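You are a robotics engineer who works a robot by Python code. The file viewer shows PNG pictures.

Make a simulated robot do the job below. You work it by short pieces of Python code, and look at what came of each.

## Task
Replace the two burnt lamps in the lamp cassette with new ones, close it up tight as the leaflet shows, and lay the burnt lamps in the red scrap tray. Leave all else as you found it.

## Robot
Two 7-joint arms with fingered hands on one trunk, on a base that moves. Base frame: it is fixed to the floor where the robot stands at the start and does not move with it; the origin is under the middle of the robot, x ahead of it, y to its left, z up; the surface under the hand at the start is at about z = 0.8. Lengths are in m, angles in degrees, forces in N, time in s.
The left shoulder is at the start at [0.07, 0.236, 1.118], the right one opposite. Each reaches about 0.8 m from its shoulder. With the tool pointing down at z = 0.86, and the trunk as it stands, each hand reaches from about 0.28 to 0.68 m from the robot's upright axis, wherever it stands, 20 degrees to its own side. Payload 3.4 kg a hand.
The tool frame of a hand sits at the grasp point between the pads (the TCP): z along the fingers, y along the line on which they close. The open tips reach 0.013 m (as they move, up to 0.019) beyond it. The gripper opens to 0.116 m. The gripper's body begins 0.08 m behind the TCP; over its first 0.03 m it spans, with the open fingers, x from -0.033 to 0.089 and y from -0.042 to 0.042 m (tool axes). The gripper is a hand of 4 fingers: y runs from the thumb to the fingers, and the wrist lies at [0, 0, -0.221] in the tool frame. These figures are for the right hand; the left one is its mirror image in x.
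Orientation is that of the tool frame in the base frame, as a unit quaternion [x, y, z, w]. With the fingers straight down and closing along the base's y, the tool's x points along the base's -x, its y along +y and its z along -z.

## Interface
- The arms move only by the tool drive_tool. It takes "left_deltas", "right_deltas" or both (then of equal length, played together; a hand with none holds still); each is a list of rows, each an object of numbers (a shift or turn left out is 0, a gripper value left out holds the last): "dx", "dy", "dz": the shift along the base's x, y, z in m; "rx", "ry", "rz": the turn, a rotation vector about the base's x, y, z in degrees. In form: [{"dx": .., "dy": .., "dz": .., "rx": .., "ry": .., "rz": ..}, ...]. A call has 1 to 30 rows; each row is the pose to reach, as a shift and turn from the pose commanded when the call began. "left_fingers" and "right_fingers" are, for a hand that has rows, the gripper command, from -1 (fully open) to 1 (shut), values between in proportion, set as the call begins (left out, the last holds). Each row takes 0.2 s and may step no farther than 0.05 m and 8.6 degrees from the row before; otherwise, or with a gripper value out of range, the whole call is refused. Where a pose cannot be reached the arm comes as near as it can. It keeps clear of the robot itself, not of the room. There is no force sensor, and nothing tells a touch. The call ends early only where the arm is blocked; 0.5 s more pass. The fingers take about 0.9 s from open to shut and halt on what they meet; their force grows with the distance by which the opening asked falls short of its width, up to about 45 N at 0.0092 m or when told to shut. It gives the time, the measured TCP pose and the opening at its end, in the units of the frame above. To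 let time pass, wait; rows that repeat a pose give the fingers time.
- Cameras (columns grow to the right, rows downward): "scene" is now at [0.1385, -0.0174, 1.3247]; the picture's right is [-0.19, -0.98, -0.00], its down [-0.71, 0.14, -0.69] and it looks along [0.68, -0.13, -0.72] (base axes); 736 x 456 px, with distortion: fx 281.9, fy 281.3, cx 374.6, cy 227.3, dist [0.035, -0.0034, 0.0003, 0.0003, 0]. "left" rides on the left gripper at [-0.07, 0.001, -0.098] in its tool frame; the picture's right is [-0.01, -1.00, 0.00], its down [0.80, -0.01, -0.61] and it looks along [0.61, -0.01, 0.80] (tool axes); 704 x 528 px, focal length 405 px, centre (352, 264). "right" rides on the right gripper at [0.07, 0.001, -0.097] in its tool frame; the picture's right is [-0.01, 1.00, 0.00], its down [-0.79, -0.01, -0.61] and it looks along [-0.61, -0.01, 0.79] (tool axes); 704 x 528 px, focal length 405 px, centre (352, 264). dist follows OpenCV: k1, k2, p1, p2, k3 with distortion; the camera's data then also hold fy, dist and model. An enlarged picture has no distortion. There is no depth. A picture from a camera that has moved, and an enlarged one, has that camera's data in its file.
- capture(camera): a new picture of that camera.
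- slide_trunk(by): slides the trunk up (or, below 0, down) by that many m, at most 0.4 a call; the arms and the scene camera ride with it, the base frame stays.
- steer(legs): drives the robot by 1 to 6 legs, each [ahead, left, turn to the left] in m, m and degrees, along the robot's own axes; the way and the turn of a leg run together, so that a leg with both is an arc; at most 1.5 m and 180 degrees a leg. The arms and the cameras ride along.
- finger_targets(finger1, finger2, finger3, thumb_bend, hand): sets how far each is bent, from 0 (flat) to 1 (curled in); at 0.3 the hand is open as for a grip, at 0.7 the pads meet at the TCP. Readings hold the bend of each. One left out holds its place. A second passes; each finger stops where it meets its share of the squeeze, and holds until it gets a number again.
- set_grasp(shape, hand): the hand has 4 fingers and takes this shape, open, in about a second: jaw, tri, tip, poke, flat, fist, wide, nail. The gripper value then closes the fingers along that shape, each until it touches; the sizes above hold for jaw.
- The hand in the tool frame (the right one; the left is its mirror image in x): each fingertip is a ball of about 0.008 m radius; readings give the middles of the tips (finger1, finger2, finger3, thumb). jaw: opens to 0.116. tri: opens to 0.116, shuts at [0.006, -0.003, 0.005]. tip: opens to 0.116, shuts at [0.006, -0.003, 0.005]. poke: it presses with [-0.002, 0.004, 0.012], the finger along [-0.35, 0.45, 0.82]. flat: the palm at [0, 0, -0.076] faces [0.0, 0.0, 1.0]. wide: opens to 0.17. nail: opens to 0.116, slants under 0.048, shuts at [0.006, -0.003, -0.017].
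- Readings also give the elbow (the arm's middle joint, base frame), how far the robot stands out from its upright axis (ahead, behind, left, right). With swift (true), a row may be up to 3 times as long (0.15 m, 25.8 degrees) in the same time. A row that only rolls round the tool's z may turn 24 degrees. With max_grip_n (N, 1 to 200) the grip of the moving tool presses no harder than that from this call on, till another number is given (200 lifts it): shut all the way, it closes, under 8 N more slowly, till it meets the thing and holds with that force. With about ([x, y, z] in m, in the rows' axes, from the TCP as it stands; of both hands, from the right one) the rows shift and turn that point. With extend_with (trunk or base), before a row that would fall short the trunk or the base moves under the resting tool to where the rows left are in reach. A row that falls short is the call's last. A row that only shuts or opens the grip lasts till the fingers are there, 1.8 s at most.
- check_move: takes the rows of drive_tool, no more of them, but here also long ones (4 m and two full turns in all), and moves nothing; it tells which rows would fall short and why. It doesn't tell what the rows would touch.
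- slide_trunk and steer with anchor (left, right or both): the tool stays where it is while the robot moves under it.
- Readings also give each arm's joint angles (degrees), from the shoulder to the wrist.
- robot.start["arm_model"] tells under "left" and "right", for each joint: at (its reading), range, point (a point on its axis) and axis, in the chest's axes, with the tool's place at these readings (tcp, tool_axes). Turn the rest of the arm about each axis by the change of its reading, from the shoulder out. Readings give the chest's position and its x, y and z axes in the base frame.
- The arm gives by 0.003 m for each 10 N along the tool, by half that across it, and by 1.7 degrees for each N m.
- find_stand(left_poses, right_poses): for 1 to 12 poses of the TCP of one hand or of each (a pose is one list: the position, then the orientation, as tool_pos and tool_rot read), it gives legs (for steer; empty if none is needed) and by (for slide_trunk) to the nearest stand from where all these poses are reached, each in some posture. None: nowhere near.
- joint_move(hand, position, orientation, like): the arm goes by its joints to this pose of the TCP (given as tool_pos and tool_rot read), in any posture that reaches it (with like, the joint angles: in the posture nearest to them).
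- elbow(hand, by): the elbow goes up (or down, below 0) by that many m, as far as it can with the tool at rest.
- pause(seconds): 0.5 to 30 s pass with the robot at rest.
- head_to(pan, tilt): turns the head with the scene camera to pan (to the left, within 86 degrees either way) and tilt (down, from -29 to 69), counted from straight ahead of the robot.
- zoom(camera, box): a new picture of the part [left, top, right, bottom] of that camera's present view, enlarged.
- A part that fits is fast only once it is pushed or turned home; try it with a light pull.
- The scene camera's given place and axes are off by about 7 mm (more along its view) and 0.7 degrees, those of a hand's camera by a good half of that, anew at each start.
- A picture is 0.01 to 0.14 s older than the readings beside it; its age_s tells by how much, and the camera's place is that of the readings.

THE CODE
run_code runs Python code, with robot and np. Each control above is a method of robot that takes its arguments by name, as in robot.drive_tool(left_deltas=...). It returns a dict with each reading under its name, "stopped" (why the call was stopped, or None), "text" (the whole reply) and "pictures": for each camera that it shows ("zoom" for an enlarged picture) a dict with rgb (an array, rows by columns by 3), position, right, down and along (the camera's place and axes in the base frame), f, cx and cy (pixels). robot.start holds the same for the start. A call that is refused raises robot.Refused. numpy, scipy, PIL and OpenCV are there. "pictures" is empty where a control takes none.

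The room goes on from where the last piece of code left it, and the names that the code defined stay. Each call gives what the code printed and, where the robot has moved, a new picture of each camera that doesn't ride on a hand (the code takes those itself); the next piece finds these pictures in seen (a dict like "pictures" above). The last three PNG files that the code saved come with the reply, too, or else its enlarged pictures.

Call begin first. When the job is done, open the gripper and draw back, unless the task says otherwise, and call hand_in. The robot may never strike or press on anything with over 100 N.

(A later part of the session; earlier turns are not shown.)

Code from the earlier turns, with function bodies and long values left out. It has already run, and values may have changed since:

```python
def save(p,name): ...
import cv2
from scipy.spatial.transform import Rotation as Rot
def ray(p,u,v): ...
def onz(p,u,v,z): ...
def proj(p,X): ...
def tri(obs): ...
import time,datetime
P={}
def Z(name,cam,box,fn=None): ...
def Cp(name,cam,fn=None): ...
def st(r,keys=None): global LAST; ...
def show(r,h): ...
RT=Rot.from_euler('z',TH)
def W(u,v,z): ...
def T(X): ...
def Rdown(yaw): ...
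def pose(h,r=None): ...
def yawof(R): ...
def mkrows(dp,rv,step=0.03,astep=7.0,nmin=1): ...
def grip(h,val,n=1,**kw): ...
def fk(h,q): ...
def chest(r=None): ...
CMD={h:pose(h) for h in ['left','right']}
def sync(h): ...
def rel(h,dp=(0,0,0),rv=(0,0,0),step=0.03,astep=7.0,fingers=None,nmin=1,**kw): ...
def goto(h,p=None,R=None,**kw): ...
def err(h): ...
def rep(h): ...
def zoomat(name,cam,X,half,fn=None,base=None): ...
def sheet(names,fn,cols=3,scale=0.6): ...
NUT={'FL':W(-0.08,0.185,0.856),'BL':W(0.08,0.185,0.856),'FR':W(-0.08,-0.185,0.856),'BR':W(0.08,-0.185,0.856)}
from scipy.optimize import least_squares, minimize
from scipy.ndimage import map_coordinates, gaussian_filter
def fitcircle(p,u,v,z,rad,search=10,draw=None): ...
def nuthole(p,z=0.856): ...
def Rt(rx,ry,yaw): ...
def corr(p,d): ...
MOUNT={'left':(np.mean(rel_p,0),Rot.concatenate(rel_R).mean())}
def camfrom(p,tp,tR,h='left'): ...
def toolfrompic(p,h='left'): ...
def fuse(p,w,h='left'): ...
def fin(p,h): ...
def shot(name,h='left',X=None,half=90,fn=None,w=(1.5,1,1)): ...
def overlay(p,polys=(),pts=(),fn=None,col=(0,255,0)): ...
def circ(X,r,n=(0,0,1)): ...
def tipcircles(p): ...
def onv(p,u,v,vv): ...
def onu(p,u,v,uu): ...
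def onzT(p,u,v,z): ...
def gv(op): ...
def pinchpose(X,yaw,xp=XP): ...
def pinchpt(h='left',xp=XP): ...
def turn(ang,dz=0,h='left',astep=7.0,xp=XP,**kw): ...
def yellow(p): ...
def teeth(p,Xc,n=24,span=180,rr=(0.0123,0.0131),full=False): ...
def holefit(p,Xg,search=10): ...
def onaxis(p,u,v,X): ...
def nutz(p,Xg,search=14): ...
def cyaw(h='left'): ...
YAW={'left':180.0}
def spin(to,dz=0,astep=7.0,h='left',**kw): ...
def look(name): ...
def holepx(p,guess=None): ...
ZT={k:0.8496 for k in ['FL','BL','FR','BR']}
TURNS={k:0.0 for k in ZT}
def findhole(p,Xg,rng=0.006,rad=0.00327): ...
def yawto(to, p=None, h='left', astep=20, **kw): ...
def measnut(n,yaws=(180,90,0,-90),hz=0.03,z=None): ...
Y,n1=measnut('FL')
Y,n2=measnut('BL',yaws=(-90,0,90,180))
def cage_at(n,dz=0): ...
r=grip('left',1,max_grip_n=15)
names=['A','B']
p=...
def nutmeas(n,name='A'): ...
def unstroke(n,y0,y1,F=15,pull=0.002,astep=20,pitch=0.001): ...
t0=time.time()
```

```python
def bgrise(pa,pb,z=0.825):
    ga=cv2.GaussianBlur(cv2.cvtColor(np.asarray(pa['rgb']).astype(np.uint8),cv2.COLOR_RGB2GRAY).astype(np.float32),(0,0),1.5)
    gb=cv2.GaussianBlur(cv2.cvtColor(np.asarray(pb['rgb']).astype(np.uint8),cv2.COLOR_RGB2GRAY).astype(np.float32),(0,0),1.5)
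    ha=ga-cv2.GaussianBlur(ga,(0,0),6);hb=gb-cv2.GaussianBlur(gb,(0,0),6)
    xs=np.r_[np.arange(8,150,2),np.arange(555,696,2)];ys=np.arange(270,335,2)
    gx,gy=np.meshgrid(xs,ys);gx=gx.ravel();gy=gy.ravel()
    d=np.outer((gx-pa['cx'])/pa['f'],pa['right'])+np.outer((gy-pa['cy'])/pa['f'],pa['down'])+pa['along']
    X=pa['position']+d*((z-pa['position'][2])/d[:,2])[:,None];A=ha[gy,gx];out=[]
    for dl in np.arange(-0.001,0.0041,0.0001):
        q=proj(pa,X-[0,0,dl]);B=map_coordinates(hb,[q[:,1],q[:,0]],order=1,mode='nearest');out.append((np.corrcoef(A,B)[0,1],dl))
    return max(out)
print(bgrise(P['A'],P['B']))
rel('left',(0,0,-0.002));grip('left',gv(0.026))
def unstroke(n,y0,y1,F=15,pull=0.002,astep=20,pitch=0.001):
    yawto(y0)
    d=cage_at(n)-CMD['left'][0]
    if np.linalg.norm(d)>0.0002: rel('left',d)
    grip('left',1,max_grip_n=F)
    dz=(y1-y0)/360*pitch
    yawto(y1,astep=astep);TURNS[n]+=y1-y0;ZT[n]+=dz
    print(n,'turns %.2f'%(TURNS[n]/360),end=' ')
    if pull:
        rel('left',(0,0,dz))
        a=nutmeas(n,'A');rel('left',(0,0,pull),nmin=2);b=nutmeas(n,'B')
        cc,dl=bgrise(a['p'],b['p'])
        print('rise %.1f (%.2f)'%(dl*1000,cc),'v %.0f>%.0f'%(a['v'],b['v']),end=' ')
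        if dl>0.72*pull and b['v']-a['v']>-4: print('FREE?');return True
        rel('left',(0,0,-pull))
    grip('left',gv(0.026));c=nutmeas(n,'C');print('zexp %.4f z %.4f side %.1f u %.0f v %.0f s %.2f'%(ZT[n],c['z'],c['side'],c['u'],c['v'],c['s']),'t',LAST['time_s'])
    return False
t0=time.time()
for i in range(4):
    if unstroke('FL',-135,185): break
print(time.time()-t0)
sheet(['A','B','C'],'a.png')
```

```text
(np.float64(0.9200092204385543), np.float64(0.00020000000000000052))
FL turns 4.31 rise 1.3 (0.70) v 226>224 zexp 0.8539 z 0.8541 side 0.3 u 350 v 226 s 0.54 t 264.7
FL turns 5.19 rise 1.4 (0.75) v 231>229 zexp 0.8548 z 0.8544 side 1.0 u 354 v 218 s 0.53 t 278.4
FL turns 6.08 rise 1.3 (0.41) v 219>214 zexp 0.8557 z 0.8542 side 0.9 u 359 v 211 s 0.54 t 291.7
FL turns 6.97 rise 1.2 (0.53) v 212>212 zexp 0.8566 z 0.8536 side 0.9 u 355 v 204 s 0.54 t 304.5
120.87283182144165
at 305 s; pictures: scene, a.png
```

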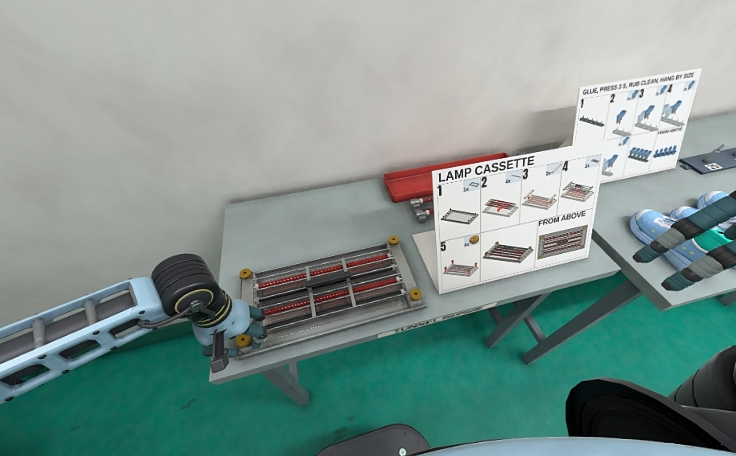

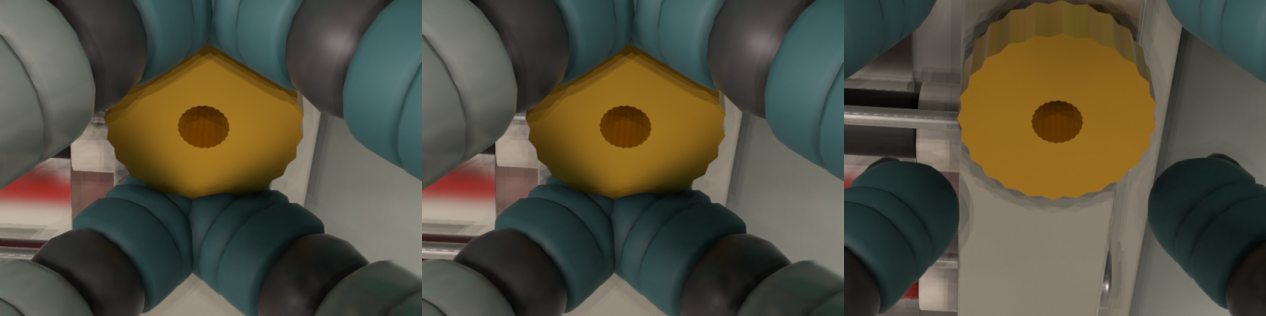

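```python
ZT['FL']=0.8541
goto('left',cage_at('FL'));grip('left',1,max_grip_n=15)
a=nutmeas('FL','A');print(a['u'],a['v'])
rel('left',(0,0,0.004),nmin=3);b=nutmeas('FL','B');print(bgrise(a['p'],b['p']),b['u'],b['v']);rep('left')
Z('sc','scene',[205,310,285,370],'b.png')
sheet(['A','B'],'a.png',cols=2,scale=0.9)
```

```text
349.62286487945255 228.1953417099919
(np.float64(0.24350029352351388), np.float64(0.0020000000000000013)) 337.5279802563406 213.0200026739641
left T [-0.0871  0.1783  0.8533] rpy [  -0.1   -0.2 -175.3] err mm [ 0.2  0.9 -2.8] [ 0.12  0.22 -0.29] open 0.0002 q [58.6, 53.4, -85.7, 116.4, -116.0, 79.8, 159.4] t 308.0
at 308 s; pictures: scene, b.png, a.png
```

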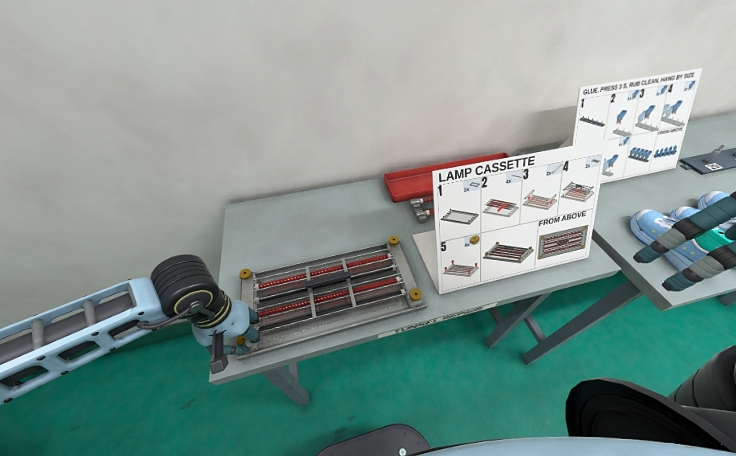

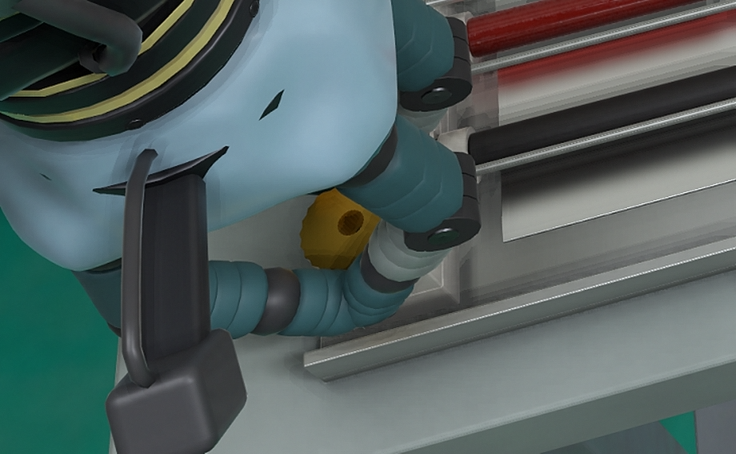

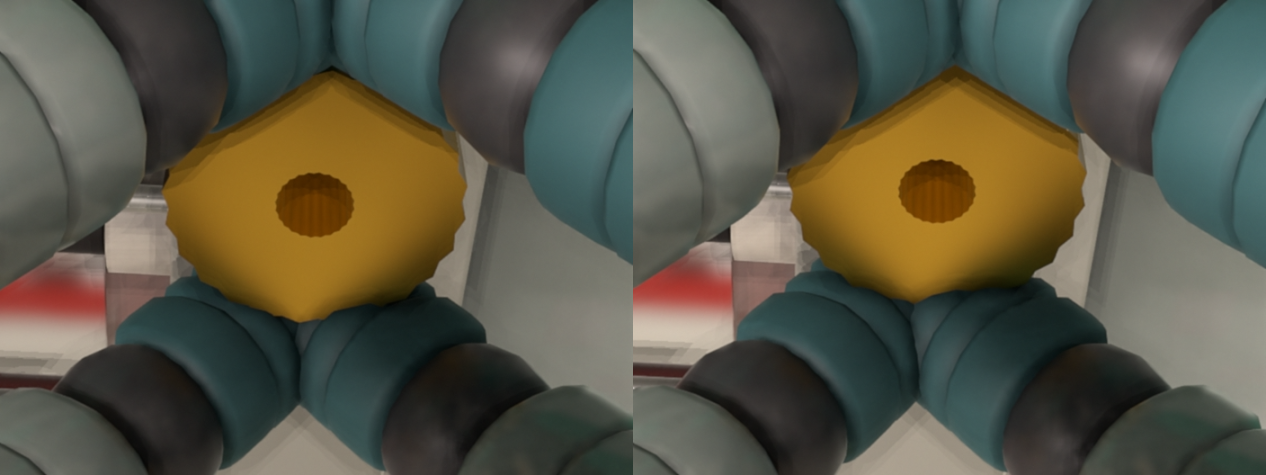

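```python
goto('left',cage_at('FL'));grip('left',gv(0.03));c=nutmeas('FL','C');print(c['z'],c['side'])
grip('left',-1);rel('left',(0,0,0.03));yawto(90)
goto('left',W(-0.087,0.235,0.885),Rt(-25,0,90))
goto('left',W(-0.087,0.24,0.845),Rt(-48,0,90));rep('left')
p=shot('sideFL',X=NUT['FL']-[0,0,0.008],half=70,fn='a.png')
print(T(p['position']))
```

```text
0.8538749858843285 0.424149059914176
left T [-0.0882  0.2406  0.8449] rpy [-0.  47.9 89.8] err mm [-1.2  0.6 -0.1] [ 0.14 -0.02 -0.15] open 0.1157 q [46.7, 74.3, -84.2, 95.7, -46.1, 49.6, -13.2] t 316.5
[-0.087   0.3498  0.8595]
at 316 s; pictures: scene, a.png
```

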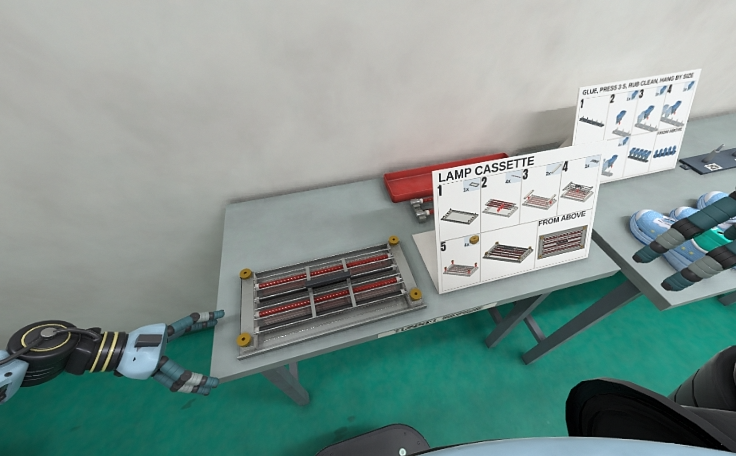

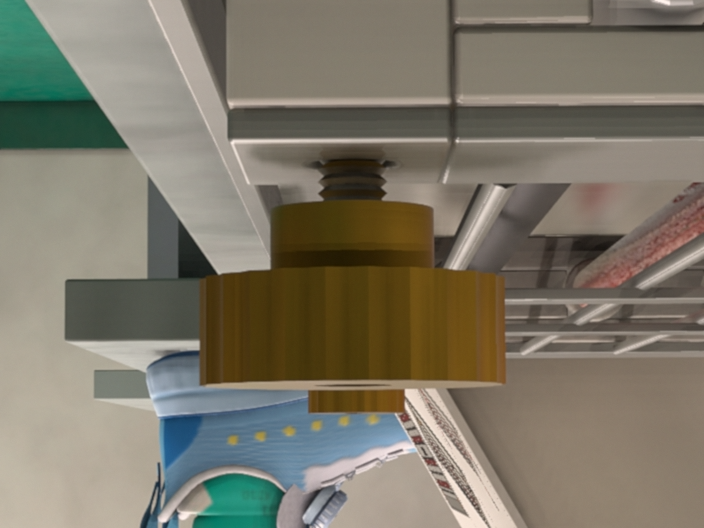

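```python
goto('left',W(-0.087,0.235,0.895),Rt(-25,0,90))
goto('left',cage_at('FL',0.035),Rdown(90),fingers=gv(0.03));yawto(-135)
goto('left',cage_at('FL'),step=0.01)
grip('left',1,max_grip_n=15)
def screwmove(ang,dz,astep=7.5,h='left'):
    n=int(np.ceil(max(abs(ang)/astep,1)));assert n<=30
    r=st(robot.drive_tool(**{h+'_deltas':[{'rz':ang*i/n,'dz':dz*i/n} for i in range(1,n+1)]}))
    CMD[h]=(CMD[h][0]+[0,0,dz],Rot.from_euler('z',ang,degrees=True)*CMD[h][1]);YAW[h]+=ang
    if r['stopped']: print(r['text'][:800]);sync(h);raise RuntimeError('stopped')
a=nutmeas('FL','A');print(a['u'],a['v'])
screwmove(120,0.001);a=nutmeas('FL','B');print(a['u'],a['v'],a['z'],err('left')[0])
screwmove(90,0.003);ZT['FL']+=0.003;a=nutmeas('FL','C');print(a['u'],a['v'],a['z'],err('left')[0])
sheet(['A','B','C'],'a.png')
```

```text
346.35001021797814 230.0784228665043
349.06169712337453 179.34968425357306 0.8478626752690305 [-0.518   1.0557 -0.6   ]
343.69143489699104 224.52118281616592 0.8577988539452432 [-0.0569  0.7775  1.5   ]
at 332 s; pictures: scene, a.png
```

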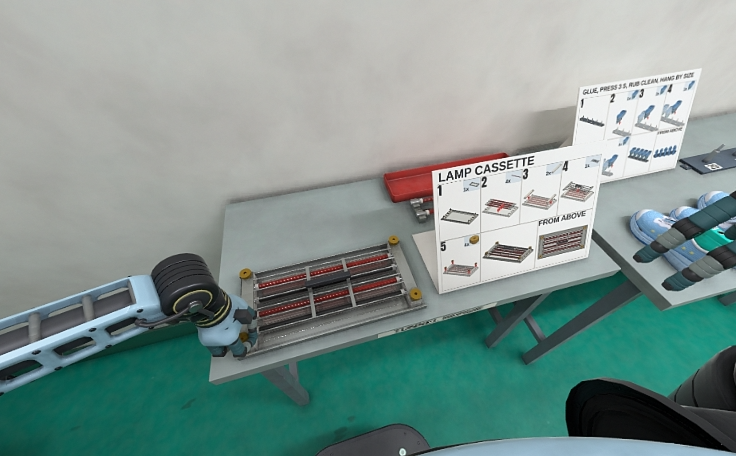

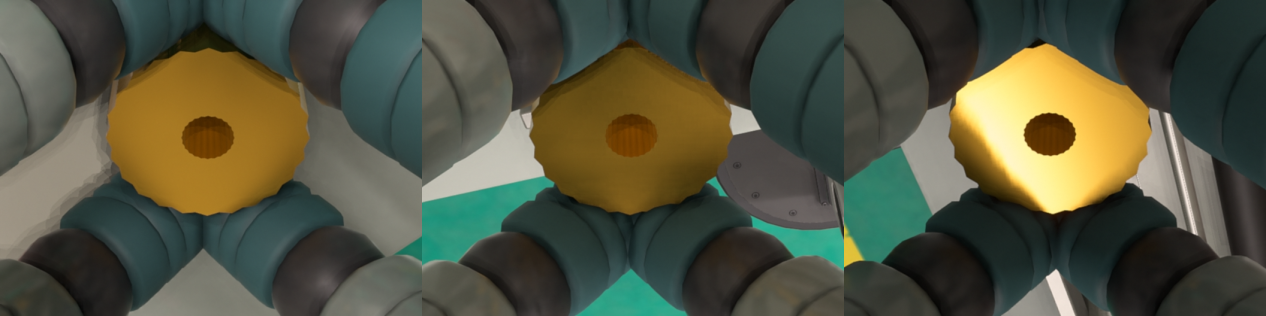

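```python
screwmove(90,0.008);rel('left',(0,0,0.025),step=0.01);look('A')
rel('left',RT.apply([0.03,0,0.0]));
p=shot('B');
def chk(h,p,R=None):
    p0,Rc=CMD[h];rv=np.zeros(3) if R is None else (R*Rc.inv()).as_rotvec(degrees=True)
    rows,_=mkrows(np.asarray(p)-p0,rv,0.05,10);print(robot.check_move(**{h+'_deltas':rows})['text'])
chk('left',W(0.135,0.2,0.88));chk('left',W(0.135,0.2,0.815));chk('left',W(0.135,0.145,0.88))
S=Cp('S','scene')
for n,(u,v) in dict(tFL=(210,380),tBL=(226,204),tB=(380,178)).items(): print(n,onzT(S,u,v,0.8))
sheet(['A','B'],'a.png',cols=2,scale=0.9)
```

```text
every row is in reach
left fingertips at the last pose, as now bent (base frame): [[0.684, 0.128, 0.875], [0.721, 0.123, 0.876], [0.722, 0.13, 0.877], [0.684, 0.134, 0.877]]
every row is in reach
left fingertips at the last pose, as now bent (base frame): [[0.684, 0.128, 0.81], [0.721, 0.123, 0.811], [0.722, 0.13, 0.812], [0.684, 0.134, 0.812]]
every row is in reach
left fingertips at the last pose, as now bent (base frame): [[0.693, 0.073, 0.875], [0.73, 0.069, 0.876], [0.731, 0.076, 0.877], [0.693, 0.079, 0.877]]
tFL [-0.1204  0.2594  0.8   ]
tBL [0.3954 0.262  0.8   ]
tB [ 0.3904 -0.2416  0.8   ]
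at 338 s; pictures: scene, a.png
```

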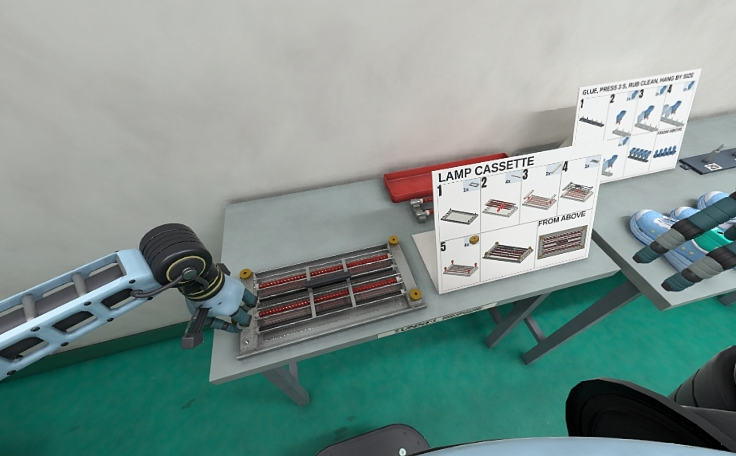

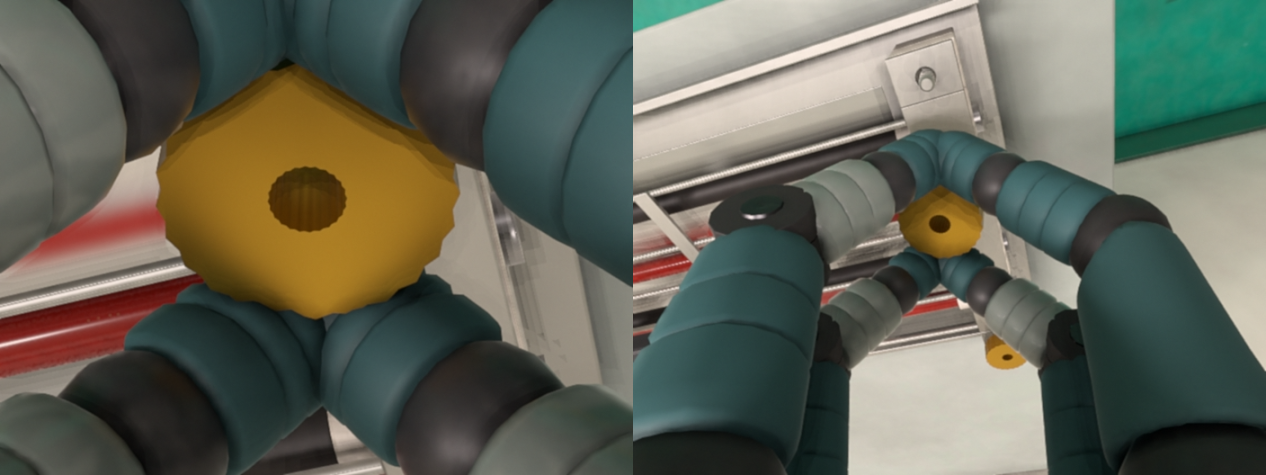

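```python
PARK={'FL':W(0.14,0.21,0.816),'BL':W(0.14,0.15,0.816),'BR':W(0.14,0.09,0.816),'FR':W(0.14,0.03,0.816)}
def parknut(n,yaw=180):
    X=PARK[n]
    goto('left',np.r_[CMD['left'][0][:2],0.89]);yawto(yaw)
    goto('left',np.r_[X[:2],0.89]);goto('left',np.r_[X[:2],0.825],step=0.02)
    a=look('A');goto('left',np.r_[X[:2],0.8135],step=0.004);b=look('B');rep('left')
    print(findhole(a,a['fused'][0]+[0,0,0.001],0.003),findhole(b,b['fused'][0]+[0,0,0.001],0.003))
    grip('left',gv(0.014));grip('left',gv(0.028));c=look('C')
    goto('left',np.r_[X[:2],0.86],step=0.01)
    d=shot('D',X=X,half=100);u,v,rad,s=findhole(d,X,0.006);print(n,'parked at',onzT(d,u,v,0.816),rad,s)
    u2,v2,_,_=findhole(c,X,0.006);print(T(tri([(c,u2,v2),(d,u,v)])[0]))
    sheet(['A','B','C','D'],'a.png',cols=4,scale=0.5)
parknut('FL')
```

```text
left T [0.1405 0.2095 0.8138] rpy [ -0.1  -0.1 179.9] err mm [ 0.5 -0.5  0.3] [ 0.12  0.1  -0.12] open 0.0 q [66.3, 11.7, -77.0, 27.2, -107.7, 72.9, 105.5] t 344.6
(np.float64(311.3889888994926), np.float64(206.32943117859583), 0.003292334909843056, np.float64(0.5531293860367007)) (np.float64(320.7895672768171), np.float64(216.89130099880927), 0.0032775838728767567, np.float64(0.7230890607927764))
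FL parked at [0.1402 0.2108 0.816 ] 0.003251815484581506 0.7953104555813187
[0.1399 0.2114 0.8167]
at 349 s; pictures: scene, a.png
```

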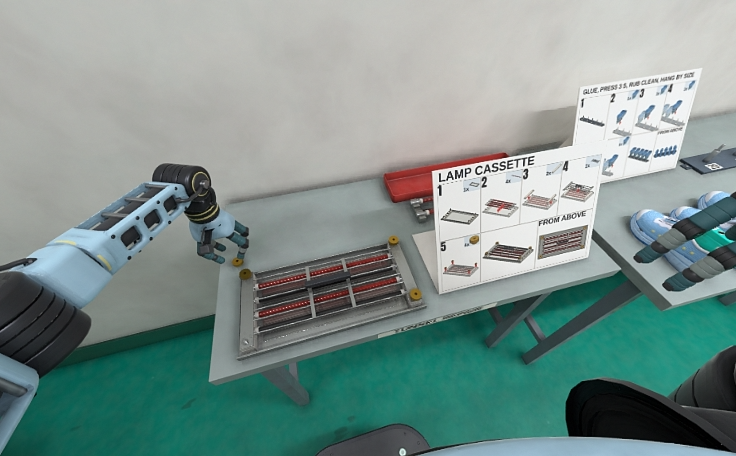

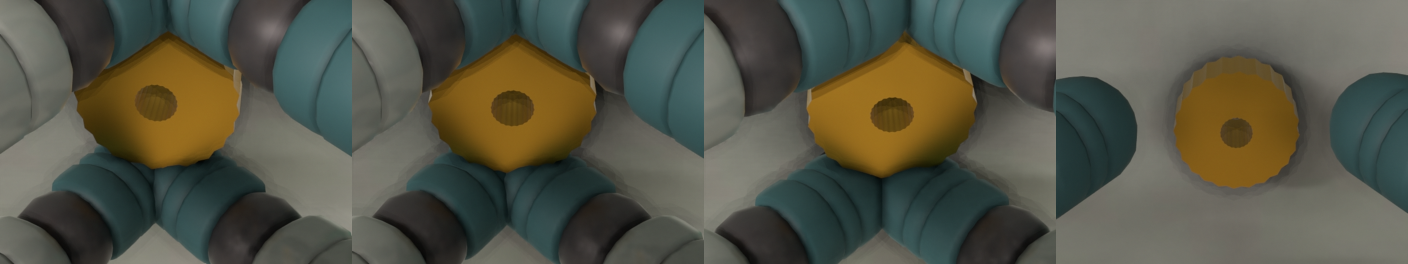

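```python
_findhole=findhole
def findhole(p,Xg,rng=0.006,rad=0.00327):
    im=np.asarray(p['rgb']).astype(float); L=np.log(gaussian_filter(im,(1.0,1.0,0))+10)
    a=np.linspace(0,2*np.pi,48,endpoint=False); c=np.stack([np.cos(a),np.sin(a),0*a],1)
    c0=proj(p,Xg)[0];off=proj(p,Xg+rad*c)-c0; nn=off/np.linalg.norm(off,axis=1,keepdims=True)
    rp=np.abs(off).max();S=int(rng/rad*rp)
    def sc(cx,cy,s,e):
        q=np.stack([cx,cy],-1)[...,None,:]+off*s
        i=q-e*nn;o=q+e*nn;o2=q+(e+rp*0.25)*nn;d=0;d2=0
        for k in range(3):
            O=map_coordinates(L[...,k],[o[...,1],o[...,0]],order=1,mode='nearest')
            d=d+(O-map_coordinates(L[...,k],[i[...,1],i[...,0]],order=1,mode='nearest'))**2
            d2=d2+(O-map_coordinates(L[...,k],[o2[...,1],o2[...,0]],order=1,mode='nearest'))**2
        return np.mean(np.tanh(np.sqrt(d)/0.3)-0.7*np.tanh(np.sqrt(d2)/0.3),-1)
    stp=max(1,int(rp/14));gx,gy=np.meshgrid(np.arange(-S,S+1,stp)+c0[0],np.arange(-S,S+1,stp)+c0[1])
    s=sc(gx,gy,1.0,max(2,rp*0.1));j=np.unravel_index(np.argmax(s),s.shape)
    f=lambda x:-sc(np.array(x[0]),np.array(x[1]),np.clip(x[2],0.88,1.12),1.8)
    x0=np.array([gx[j],gy[j],1.0])
    o=minimize(f,x0,method='Nelder-Mead',options=dict(initial_simplex=x0+np.vstack([np.zeros(3),np.diag([1.5,1.5,0.04])]),xatol=0.02))
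    return o.x[0],o.x[1],float(np.clip(o.x[2],0.88,1.12))*rad,-o.fun
for k in ['mFL0','mFL1','mFL2','mFL3']:
    X=np.r_[NUT['FL'][:2],0.8512];print(np.round(_findhole(P[k],X),4),np.round(findhole(P[k],X),4))
def stroke(n,y0,y1,F=15,astep=20,pitch=0.001,op=0.028):
    yawto(y0)
    d=cage_at(n)-CMD['left'][0]
    if np.linalg.norm(d)>0.0002: rel('left',d,step=0.01)
    grip('left',1,max_grip_n=F)
    dz=(y1-y0)/360*pitch
    screwmove(y1-y0,dz*0.5,astep=astep) if False else yawto(y1,astep=astep)
    TURNS[n]+=y1-y0;zold=ZT[n];ZT[n]+=dz
    grip('left',gv(op));c=nutmeas(n,'C')
    print(n,'turns %.2f'%(TURNS[n]/360),'zexp %.4f z %.4f side %.1f u %.0f v %.0f s %.2f'%(ZT[n],c['z'],c['side'],c['u'],c['v'],c['s']),'q7',LAST['left_joint angles'][6],'t',LAST['time_s'])
    ZT[n]=0.5*(ZT[n]+c['z']) if c['s']>0.25 and abs(c['z']-ZT[n])<0.003 else ZT[n]
    return c
goto('left',W(0.14,0.21,0.885));goto('left',cage_at('BL',0.035),fingers=gv(0.03));yawto(-110)
t0=time.time()
for i in range(3): stroke('BL',-110,210)
print(time.time()-t0);save(P['C'],'a.png')
```

```text
[286.2136 252.3069   0.0033   0.8659] [286.3022 252.0415   0.0034   0.8792]
[337.4932 320.044    0.0032   0.9198] [337.467  319.9034   0.0035   0.9058]
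[422.6256 287.8658   0.0033   0.7107] [422.6536 287.443    0.0034   0.7563]
[375.2739 198.941    0.0033   0.5978] [375.0785 198.426    0.0034   0.696 ]
BL turns 0.89 zexp 0.8505 z 0.8499 side 0.1 u 348 v 226 s 0.88 q7 159.5 t 362.9
BL turns 1.78 zexp 0.8511 z 0.8513 side 0.4 u 346 v 238 s 0.90 q7 159.5 t 375.6
BL turns 2.67 zexp 0.8521 z 0.8562 side 0.7 u 347 v 270 s 0.10 q7 159.4 t 386.4
156.15982341766357
at 386 s; pictures: scene, a.png
```

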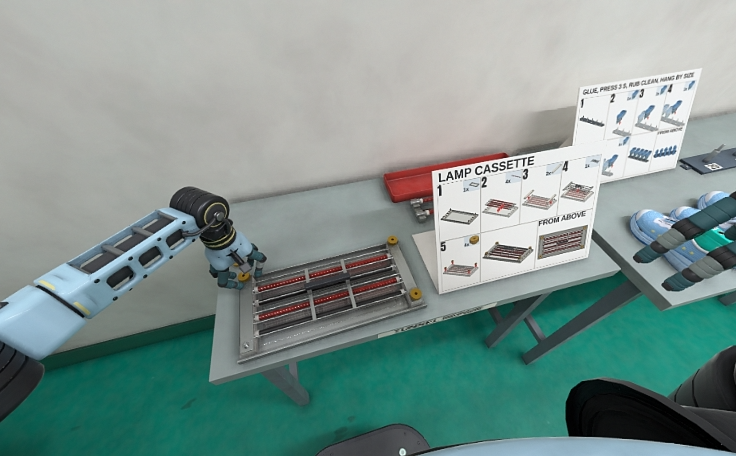

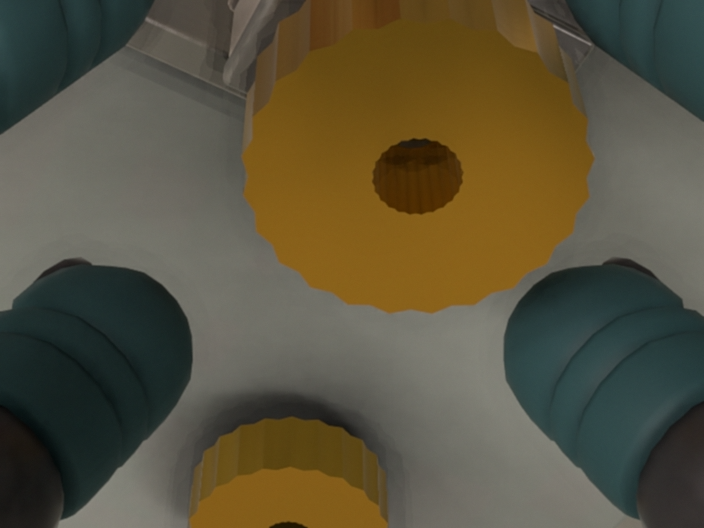

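```python
rep('left');print(LAST['left_fingertips'],LAST['chest position'])
c=P['C'];print(onzT(c,418,176,0.852))
grip('left',gv(0.06));rel('left',(0,0,0.03))
NUT['BL']=onz(c,418,176,0.852)
Y,n2=measnut('BL',yaws=(180,90,0,-90));NUT['BL']=Y
Z('sc','scene',[200,225,440,375],'b.png')
sheet(n2,'a.png',cols=4,scale=0.5)
```

```text
left T [0.0727 0.1796 0.8489] rpy [  -0.2    0.1 -150. ] err mm [-0.2  0.7 -0.3] [ 0.23  0.04 -0.04] open 0.0283 q [60.4, 30.7, -73.8, 71.9, -114.2, 82.6, 159.4] t 386.4
[[-0.0188, 0.0225, 0.005], [0.0187, 0.0217, 0.0049], [0.0191, -0.0222, 0.0045], [-0.0192, -0.0229, 0.0047]] [0.1413, -0.1675, 1.2375]
[0.0652 0.1813 0.852 ]
   180 [0.0648 0.1817 0.8521] 3.42 0.86
   90 [0.0655 0.1809 0.8521] 3.42 0.88
   0 [0.0653 0.181  0.8521] 3.43 0.87
   -90 [0.0646 0.1804 0.8521] 3.43 0.86
BL [0.065  0.181  0.8516] [0.0006, 0.0006, 0.0, 0.0005]
at 396 s; pictures: scene, b.png, a.png
```

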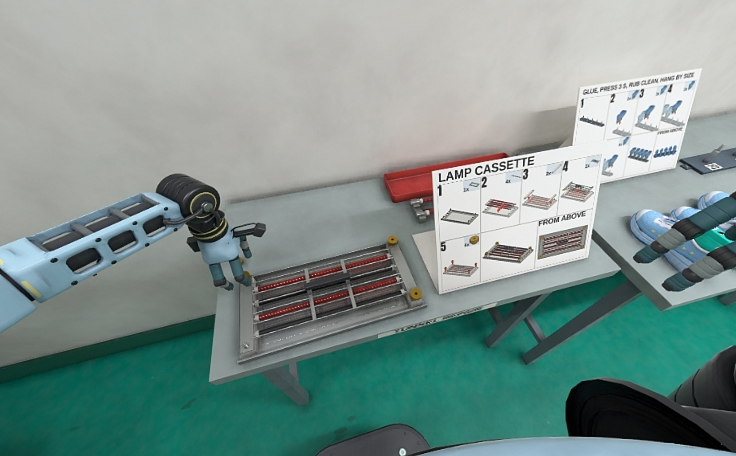

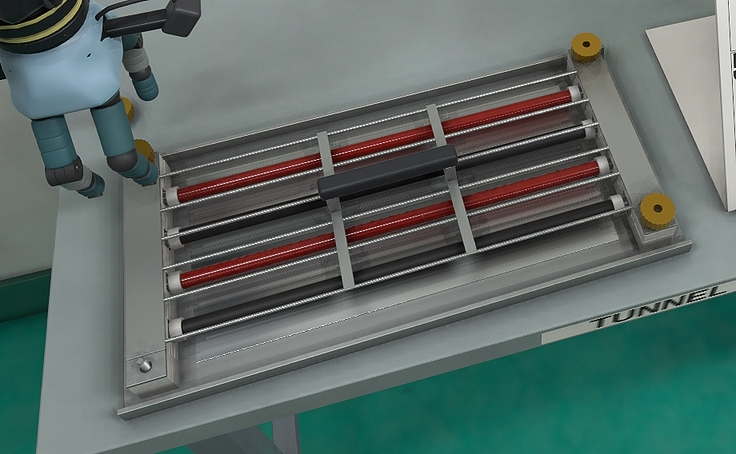

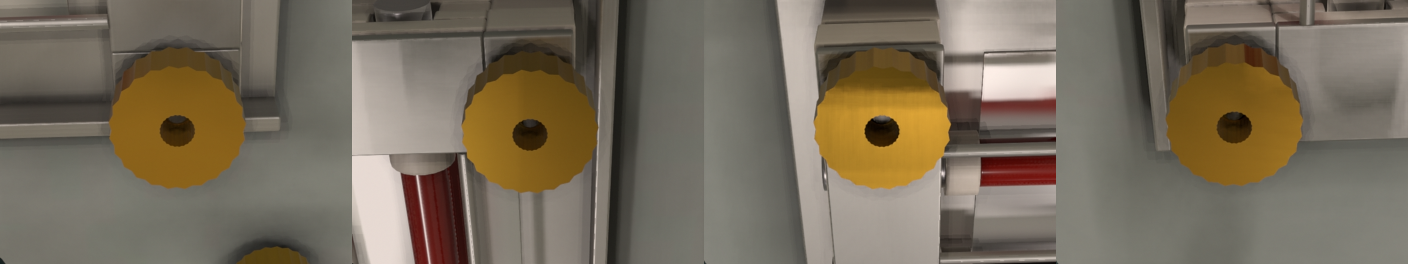

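```python
ZT['BL']=0.8518
def center(n,name='A',rng=0.006,upd=1.0):
    X=np.r_[NUT[n][:2],ZT[n]]
    p=look(name);u,v,rad,s=findhole(p,X,rng);Y=onz(p,u,v,ZT[n]);d=Y-X
    return Y,RT.inv().apply(d)[:2]*1000,s,(round(u),round(v))
def stroke(n,y0,y1,F=15,astep=8,pitch=0.001,op=0.034,dbg=False):
    if abs(YAW['left']-y0)>1:
        goto('left',cage_at(n,0.02),step=0.02);yawto(y0)
    goto('left',cage_at(n),step=0.01,fingers=gv(op))
    Y,d0,s0,px0=center(n,'A')
    if s0<0.3 or np.linalg.norm(d0)>4: print('check',d0,s0);raise RuntimeError('off')
    if np.linalg.norm(d0)>1.0:
        NUT[n][:2]+=0.7*(Y-NUT[n])[:2];goto('left',cage_at(n))
    grip('left',1,max_grip_n=F)
    dz=(y1-y0)/360*pitch
    if dbg:
        print('grip',center(n,'B')[1:],LAST['left_fingertips'],err('left')[0].round(1))
        for k in range(4):
            yawto(y0+(y1-y0)*(k+1)/4,astep=astep);print(' part',center(n,'B%d'%k)[1:],[t[1] for t in LAST['left_fingertips']],err('left')[0].round(1),LAST['left_joint angles'])
    else: yawto(y1,astep=astep)
    TURNS[n]+=y1-y0;ZT[n]+=dz
    grip('left',gv(op));Y,d1,s1,px1=center(n,'C')
    print(n,'turns %.2f'%(TURNS[n]/360),'zexp %.4f'%ZT[n],'before',d0.round(1),px0,'after',d1.round(1),px1,'s %.2f'%s1,'q7',LAST['left_joint angles'][6],'t',LAST['time_s'])
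    if s1<0.3 or np.linalg.norm(d1)>3: raise RuntimeError('moved')
t0=time.time()
yawto(-110)
stroke('BL',-110,210,dbg=True)
print(time.time()-t0);sheet(['A','B','B0','B1','B2','B3','C'],'a.png',cols=4,scale=0.5)
```

```text
grip (array([-0.3323,  0.174 ]), np.float64(0.9031609116934504), (344, 228)) [[-0.0184, 0.0058, 0.0051], [0.0198, 0.0048, 0.0033], [0.0191, -0.006, 0.0024], [-0.0195, -0.0055, 0.0034]] [-0.6 -0.4  0.8]
 part (array([-0.336 , -0.2791]), np.float64(0.88670161812191), (347, 230)) [0.005, 0.0044, -0.0057, -0.0055] [ 0.4 -0.3 -1. ] [69.9, 33.5, -89.6, 74.5, -103.6, 75.4, -77.4]
 part (array([ 0.5363, -0.6202]), np.float64(0.9339861137383269), (350, 230)) [0.005, 0.0044, -0.0057, -0.0055] [ 0.9 -0.7 -0.5] [66.5, 33.5, -84.1, 74.8, -107.2, 77.9, 2.3]
 part (array([ 0.626 , -0.4206]), np.float64(0.8990113975584357), (350, 234)) [0.005, 0.0044, -0.0057, -0.0055] [ 0.9 -0.8 -1. ] [62.3, 32.6, -77.6, 74.2, -111.3, 81.1, 80.9]
 part (array([0.442 , 0.5543]), np.float64(0.9074012342086369), (340, 237)) [0.0038, 0.0028, -0.005, -0.004] [-0.3  0.7 -0.9] [58.5, 31.9, -71.5, 74.6, -115.7, 83.9, 160.0]
BL turns 3.56 zexp 0.8527 before [-0.3 -0. ] (335, 226) after [-0.2  0.5] (348, 239) s 0.91 q7 160.0 t 411.8
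44.79679322242737
at 412 s; pictures: scene, a.png
```

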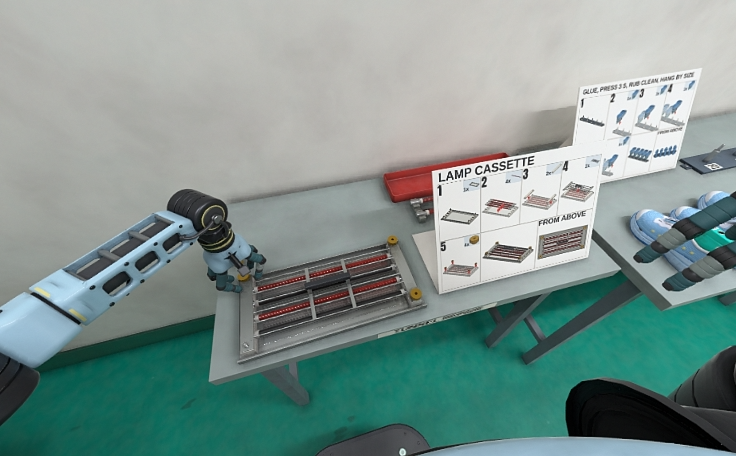

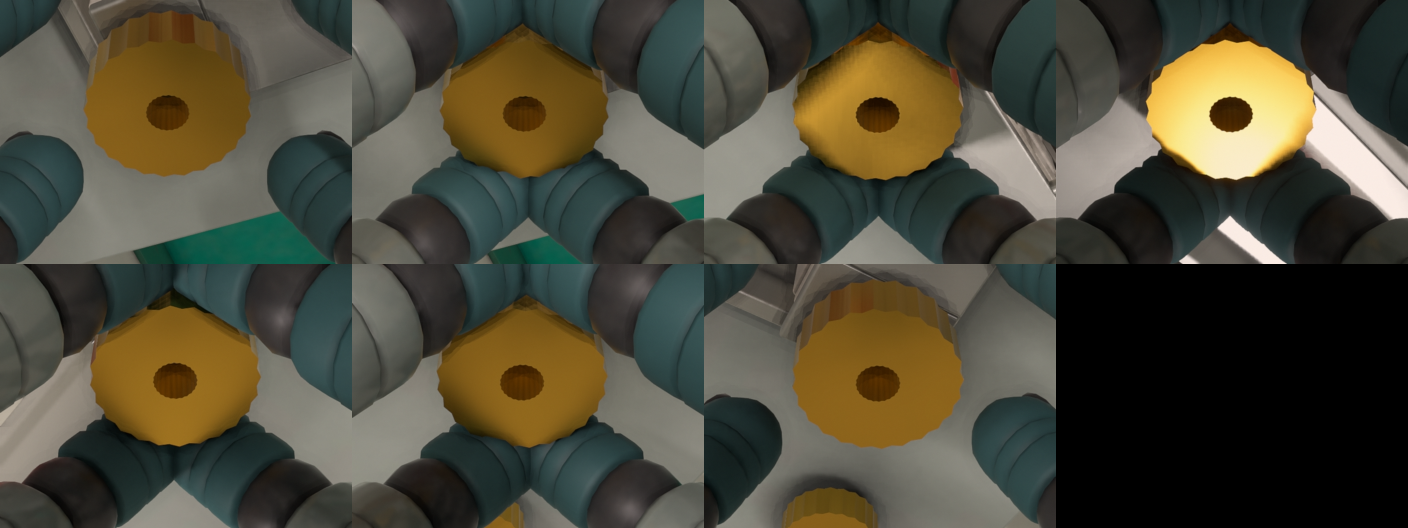

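```python
def liftstroke(n,y0,y1,F=15,op=0.034):
    if abs(YAW['left']-y0)>1:
        goto('left',cage_at(n,0.02),step=0.02);yawto(y0)
    goto('left',cage_at(n),step=0.01,fingers=gv(op))
    Y,d0,s0,px0=center(n,'A');print('before',d0,px0)
    if s0<0.3 or np.linalg.norm(d0)>3: raise RuntimeError('off')
    grip('left',1,max_grip_n=F);_,_,_,px1=center(n,'A')
    L=y1-y0
    screwmove(L*0.55,0.001);screwmove(L*0.25,0.003)
    z0=ZT[n];ZT[n]=z0+0.004;Y,d,s,px=center(n,'B');print('grip px',px1,'lifted px',px,s,err('left')[0].round(1))
    if px[1]-px1[1]<-13:
        print('not free');screwmove(L*0.2,-0.003);ZT[n]=z0+L/360*0.001;TURNS[n]+=L;grip('left',gv(op));print(center(n,'C')[1:]);return False
    screwmove(L*0.2,0.005);ZT[n]=z0+0.009;Y,d,s,px=center(n,'C');print('px',px,s,err('left')[0].round(1))
    return True
stroke('BL',-110,210)
ok=liftstroke('BL',-110,210);sheet(['A','B','C'],'a.png')
```

```text
BL turns 4.44 zexp 0.8536 before [0. 0.] (344, 236) after [0.2 0.6] (342, 239) s 0.91 q7 159.2 t 429.9
before [-0.4673 -0.0693] (346, 228)
grip px (347, 233) lifted px (345, 228) 0.9165551944682031 [ 0.8  0.4 -0.7]
px (347, 225) 0.904706673775375 [-1.2  0.  -0.3]
at 449 s; pictures: scene, a.png
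```

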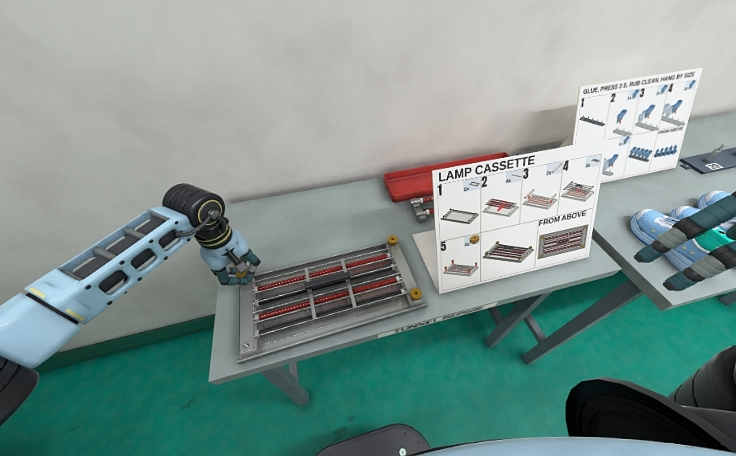

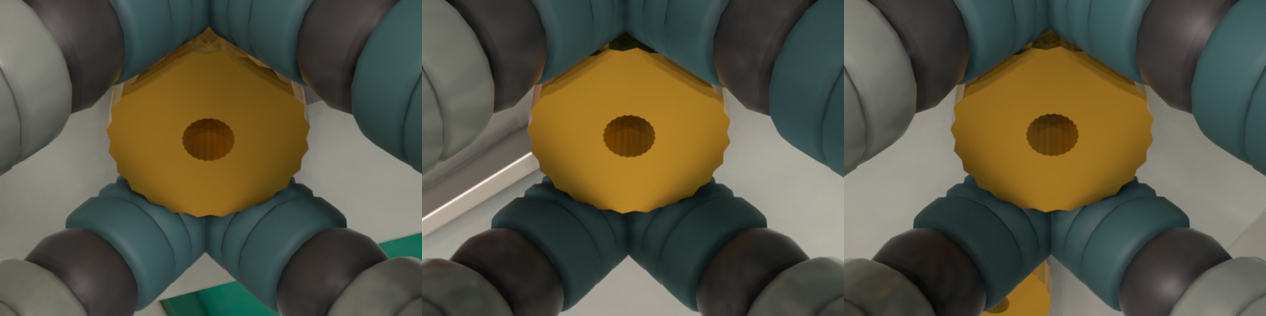

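```python
def parknut(n,yaw=180):
    X=PARK[n]
    rel('left',(0,0,0.01),step=0.005);goto('left',np.r_[CMD['left'][0][:2],0.885]);yawto(yaw,astep=10)
    goto('left',np.r_[X[:2],0.885]);goto('left',np.r_[X[:2],0.825],step=0.02)
    a=look('A');goto('left',np.r_[X[:2],0.8150],step=0.004);b=look('B');rep('left')
    print(np.round(findhole(a,a['fused'][0]+[0,0,0.001],0.003),3),np.round(findhole(b,b['fused'][0]+[0,0,0.001],0.003),3))
    grip('left',gv(0.028));print(LAST['left_opening']);rel('left',(0,0,0.002));c=look('C');print(LAST['left_opening'])
    goto('left',np.r_[X[:2],0.86],step=0.01)
    d=shot('D',X=X,half=100);u,v,rad,s=findhole(d,X,0.008);PARK[n]=onz(d,u,v,0.816);print(n,'parked at',T(PARK[n]),rad,s)
    sheet(['A','B','C','D'],'a.png',cols=4,scale=0.5)
PARK['FL']=W(0.140,0.211,0.816)
parknut('BL')
```

```text
left T [0.1404 0.1501 0.8146] rpy [ -0.1   0.1 179.9] err mm [ 0.4  0.1 -0.4] [ 0.1  -0.12 -0.12] open 0.0001 q [66.9, -0.3, -72.7, 15.6, -113.0, 72.2, 106.2] t 455.2
[345.219 223.495   0.003   0.833] [345.891 222.96    0.003   0.825]
0.0265
0.0267
BL parked at [0.1404 0.1497 0.816 ] 0.00337898598362147 0.7371374183554312
at 459 s; pictures: scene, a.png
```

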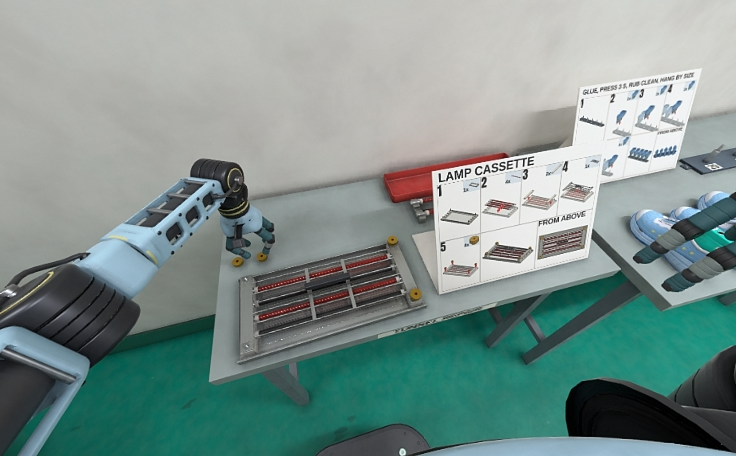

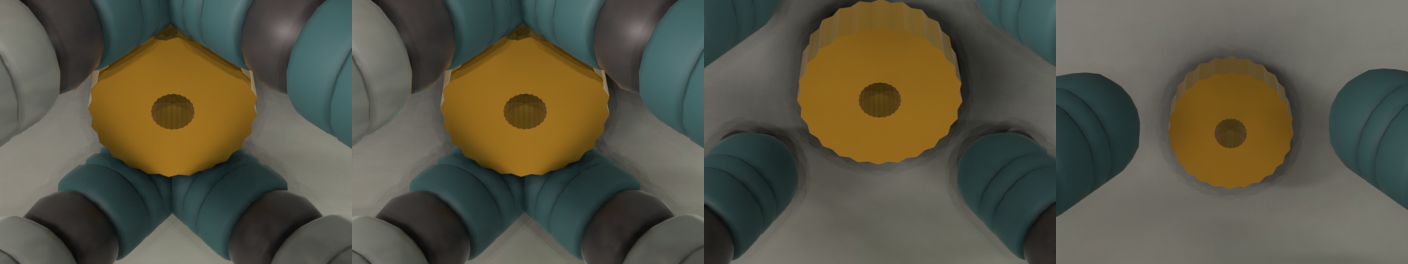

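```python
goto('left',W(0.14,0.15,0.92));goto('left',W(-0.02,0.08,0.95));yawto(90)
sync('right')
chk('right',CMD['right'][0]+RT.apply([-0.12,-0.02,0.0]))
rel('right',RT.apply([-0.12,-0.02,0.0]));rep('right')
def basepose():
    x,y,h=LAST['robot x, y, heading'];return T([x,y,0])[:2],h-9.3
def drive_to(u,v,hd=0.0,**kw):
    (u0,v0),h0=basepose();d=Rot.from_euler('z',-h0,degrees=True).apply([u-u0,v-v0,0])
    legs=[]
    if np.linalg.norm(d)>0.002: legs.append([float(d[0]),float(d[1]),0.0])
    if abs(hd-h0)>0.5: legs.append([0.0,0.0,float(hd-h0)])
    b0=np.array(LAST['robot x, y, heading']);r=st(robot.steer(legs=legs,**kw));b1=np.array(r['robot x, y, heading'])
    dR=Rot.from_euler('z',b1[2]-b0[2],degrees=True)
    for h in ['left','right']:
        p,R=CMD[h];CMD[h]=(np.r_[b1[:2],0]+dR.apply(p-np.r_[b0[:2],0]),dR*R)
    YAW['left']+=b1[2]-b0[2]
    print('base',basepose(),r['stopped']);return r
print(basepose())
drive_to(-0.38,-0.11);rep('left')
st(robot.head_to(pan=-5,tilt=55))
```

```text
right hand would fall short: row 3 (row 3: joint 2, 6 at its end (1 is at the shoulder); short by 0.032 m and 0.0 degrees; another posture of the arm reaches the last pose; with extend_with the robot looks for a place from which the rows are in reach)
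right fingertips at the last pose, as now bent (base frame): [[0.273, -0.548, 1.152], [0.311, -0.542, 1.152], [0.332, -0.672, 1.152], [0.294, -0.678, 1.152]]
right T [-0.3485 -0.4617  1.156 ] rpy [ 0.1 -0.  -0.2] err mm [32.5  5.1 -1.9] [ 0.1  -0.12 -0.  ] open 0.1159 q [92.8, 147.1, -57.3, 136.5, -65.2, 114.6, 84.2] t 465.3
(array([-0.4663, -0.0027]), -0.10000000000000142)
base (array([-0.3812, -0.11  ]), -0.40000000000000036) None
left T [ 0.064  -0.0291  0.9494] rpy [ 0.1 -0.2 90.1] err mm [-1.5  0.6 -0.6] [0.17 0.15 0.41] open 0.0267 q [69.6, 31.0, -77.8, 101.0, -106.9, 94.7, 67.7] t 467.6
at 469 s; pictures: scene
```

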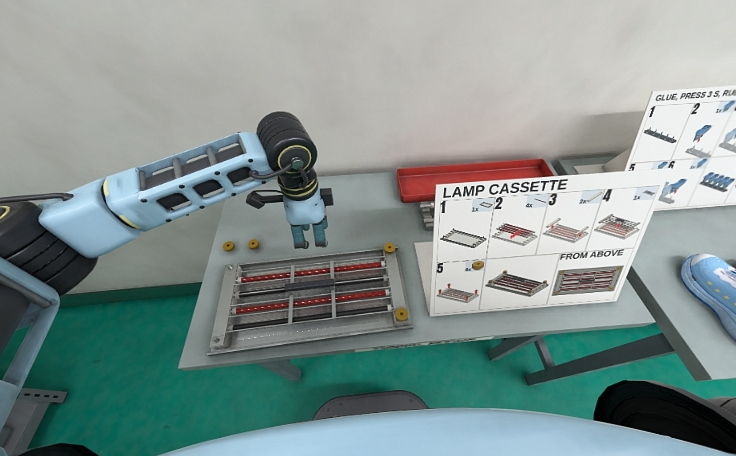

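```python
sync('right');rel('right',RT.apply([0.03,0,0]));sync('right')
def recal(h='left',n=6,d=(0,0,0.012)):
    E=[];ER=[]
    for i in range(n):
        rel(h,np.array(d)*(1 if i%2==0 else -1))
        ps=[pose(h)]
        if h in MOUNT: ps.append(toolfrompic(Cp('_t',h),h))
        for tp,tR in ps:
            E.append(tp-CMD[h][0]);ER.append((tR*CMD[h][1].inv()).as_rotvec(degrees=True))
    e=np.mean(E,0);er=np.mean(ER,0);CMD[h]=(CMD[h][0]+e,Rot.from_rotvec(er,degrees=True)*CMD[h][1])
    print('recal',(e*1000).round(1),er.round(2),(np.std(E,0)*1000).round(1))
recal()
YAW['left']=90.0;goto('left',None,Rdown(90))
Z('w3','scene',[225,100,375,260],'a.png')
goto('left',W(0.06,-0.10,0.93));rep('left')
shot('lf1',fn='b.png')
goto('left',W(0.0,-0.08,1.0),Rt(-30,0,90));rep('left')
shot('lf2',fn='c.png')
```

```text
recal [-1.2  1.1 -0.6] [0.18 0.11 0.38] [0.9 0.8 0.5]
left T [ 0.0603 -0.099   0.9294] rpy [ 0.1 -0.2 90.1] err mm [ 0.3  1.  -0.6] [0.25 0.06 0.11] open 0.0267 q [69.0, 17.8, -80.5, 91.6, -109.9, 93.4, 72.0] t 476.2
left T [-0.0002 -0.0791  1.0007] rpy [-0.1 29.9 89.9] err mm [-0.2  0.9  0.7] [ 0.07 -0.05 -0.05] open 0.0267 q [57.5, 45.5, -64.2, 122.3, -98.2, 74.5, 69.5] t 477.8
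at 478 s; pictures: scene, a.png, b.png, c.png
```

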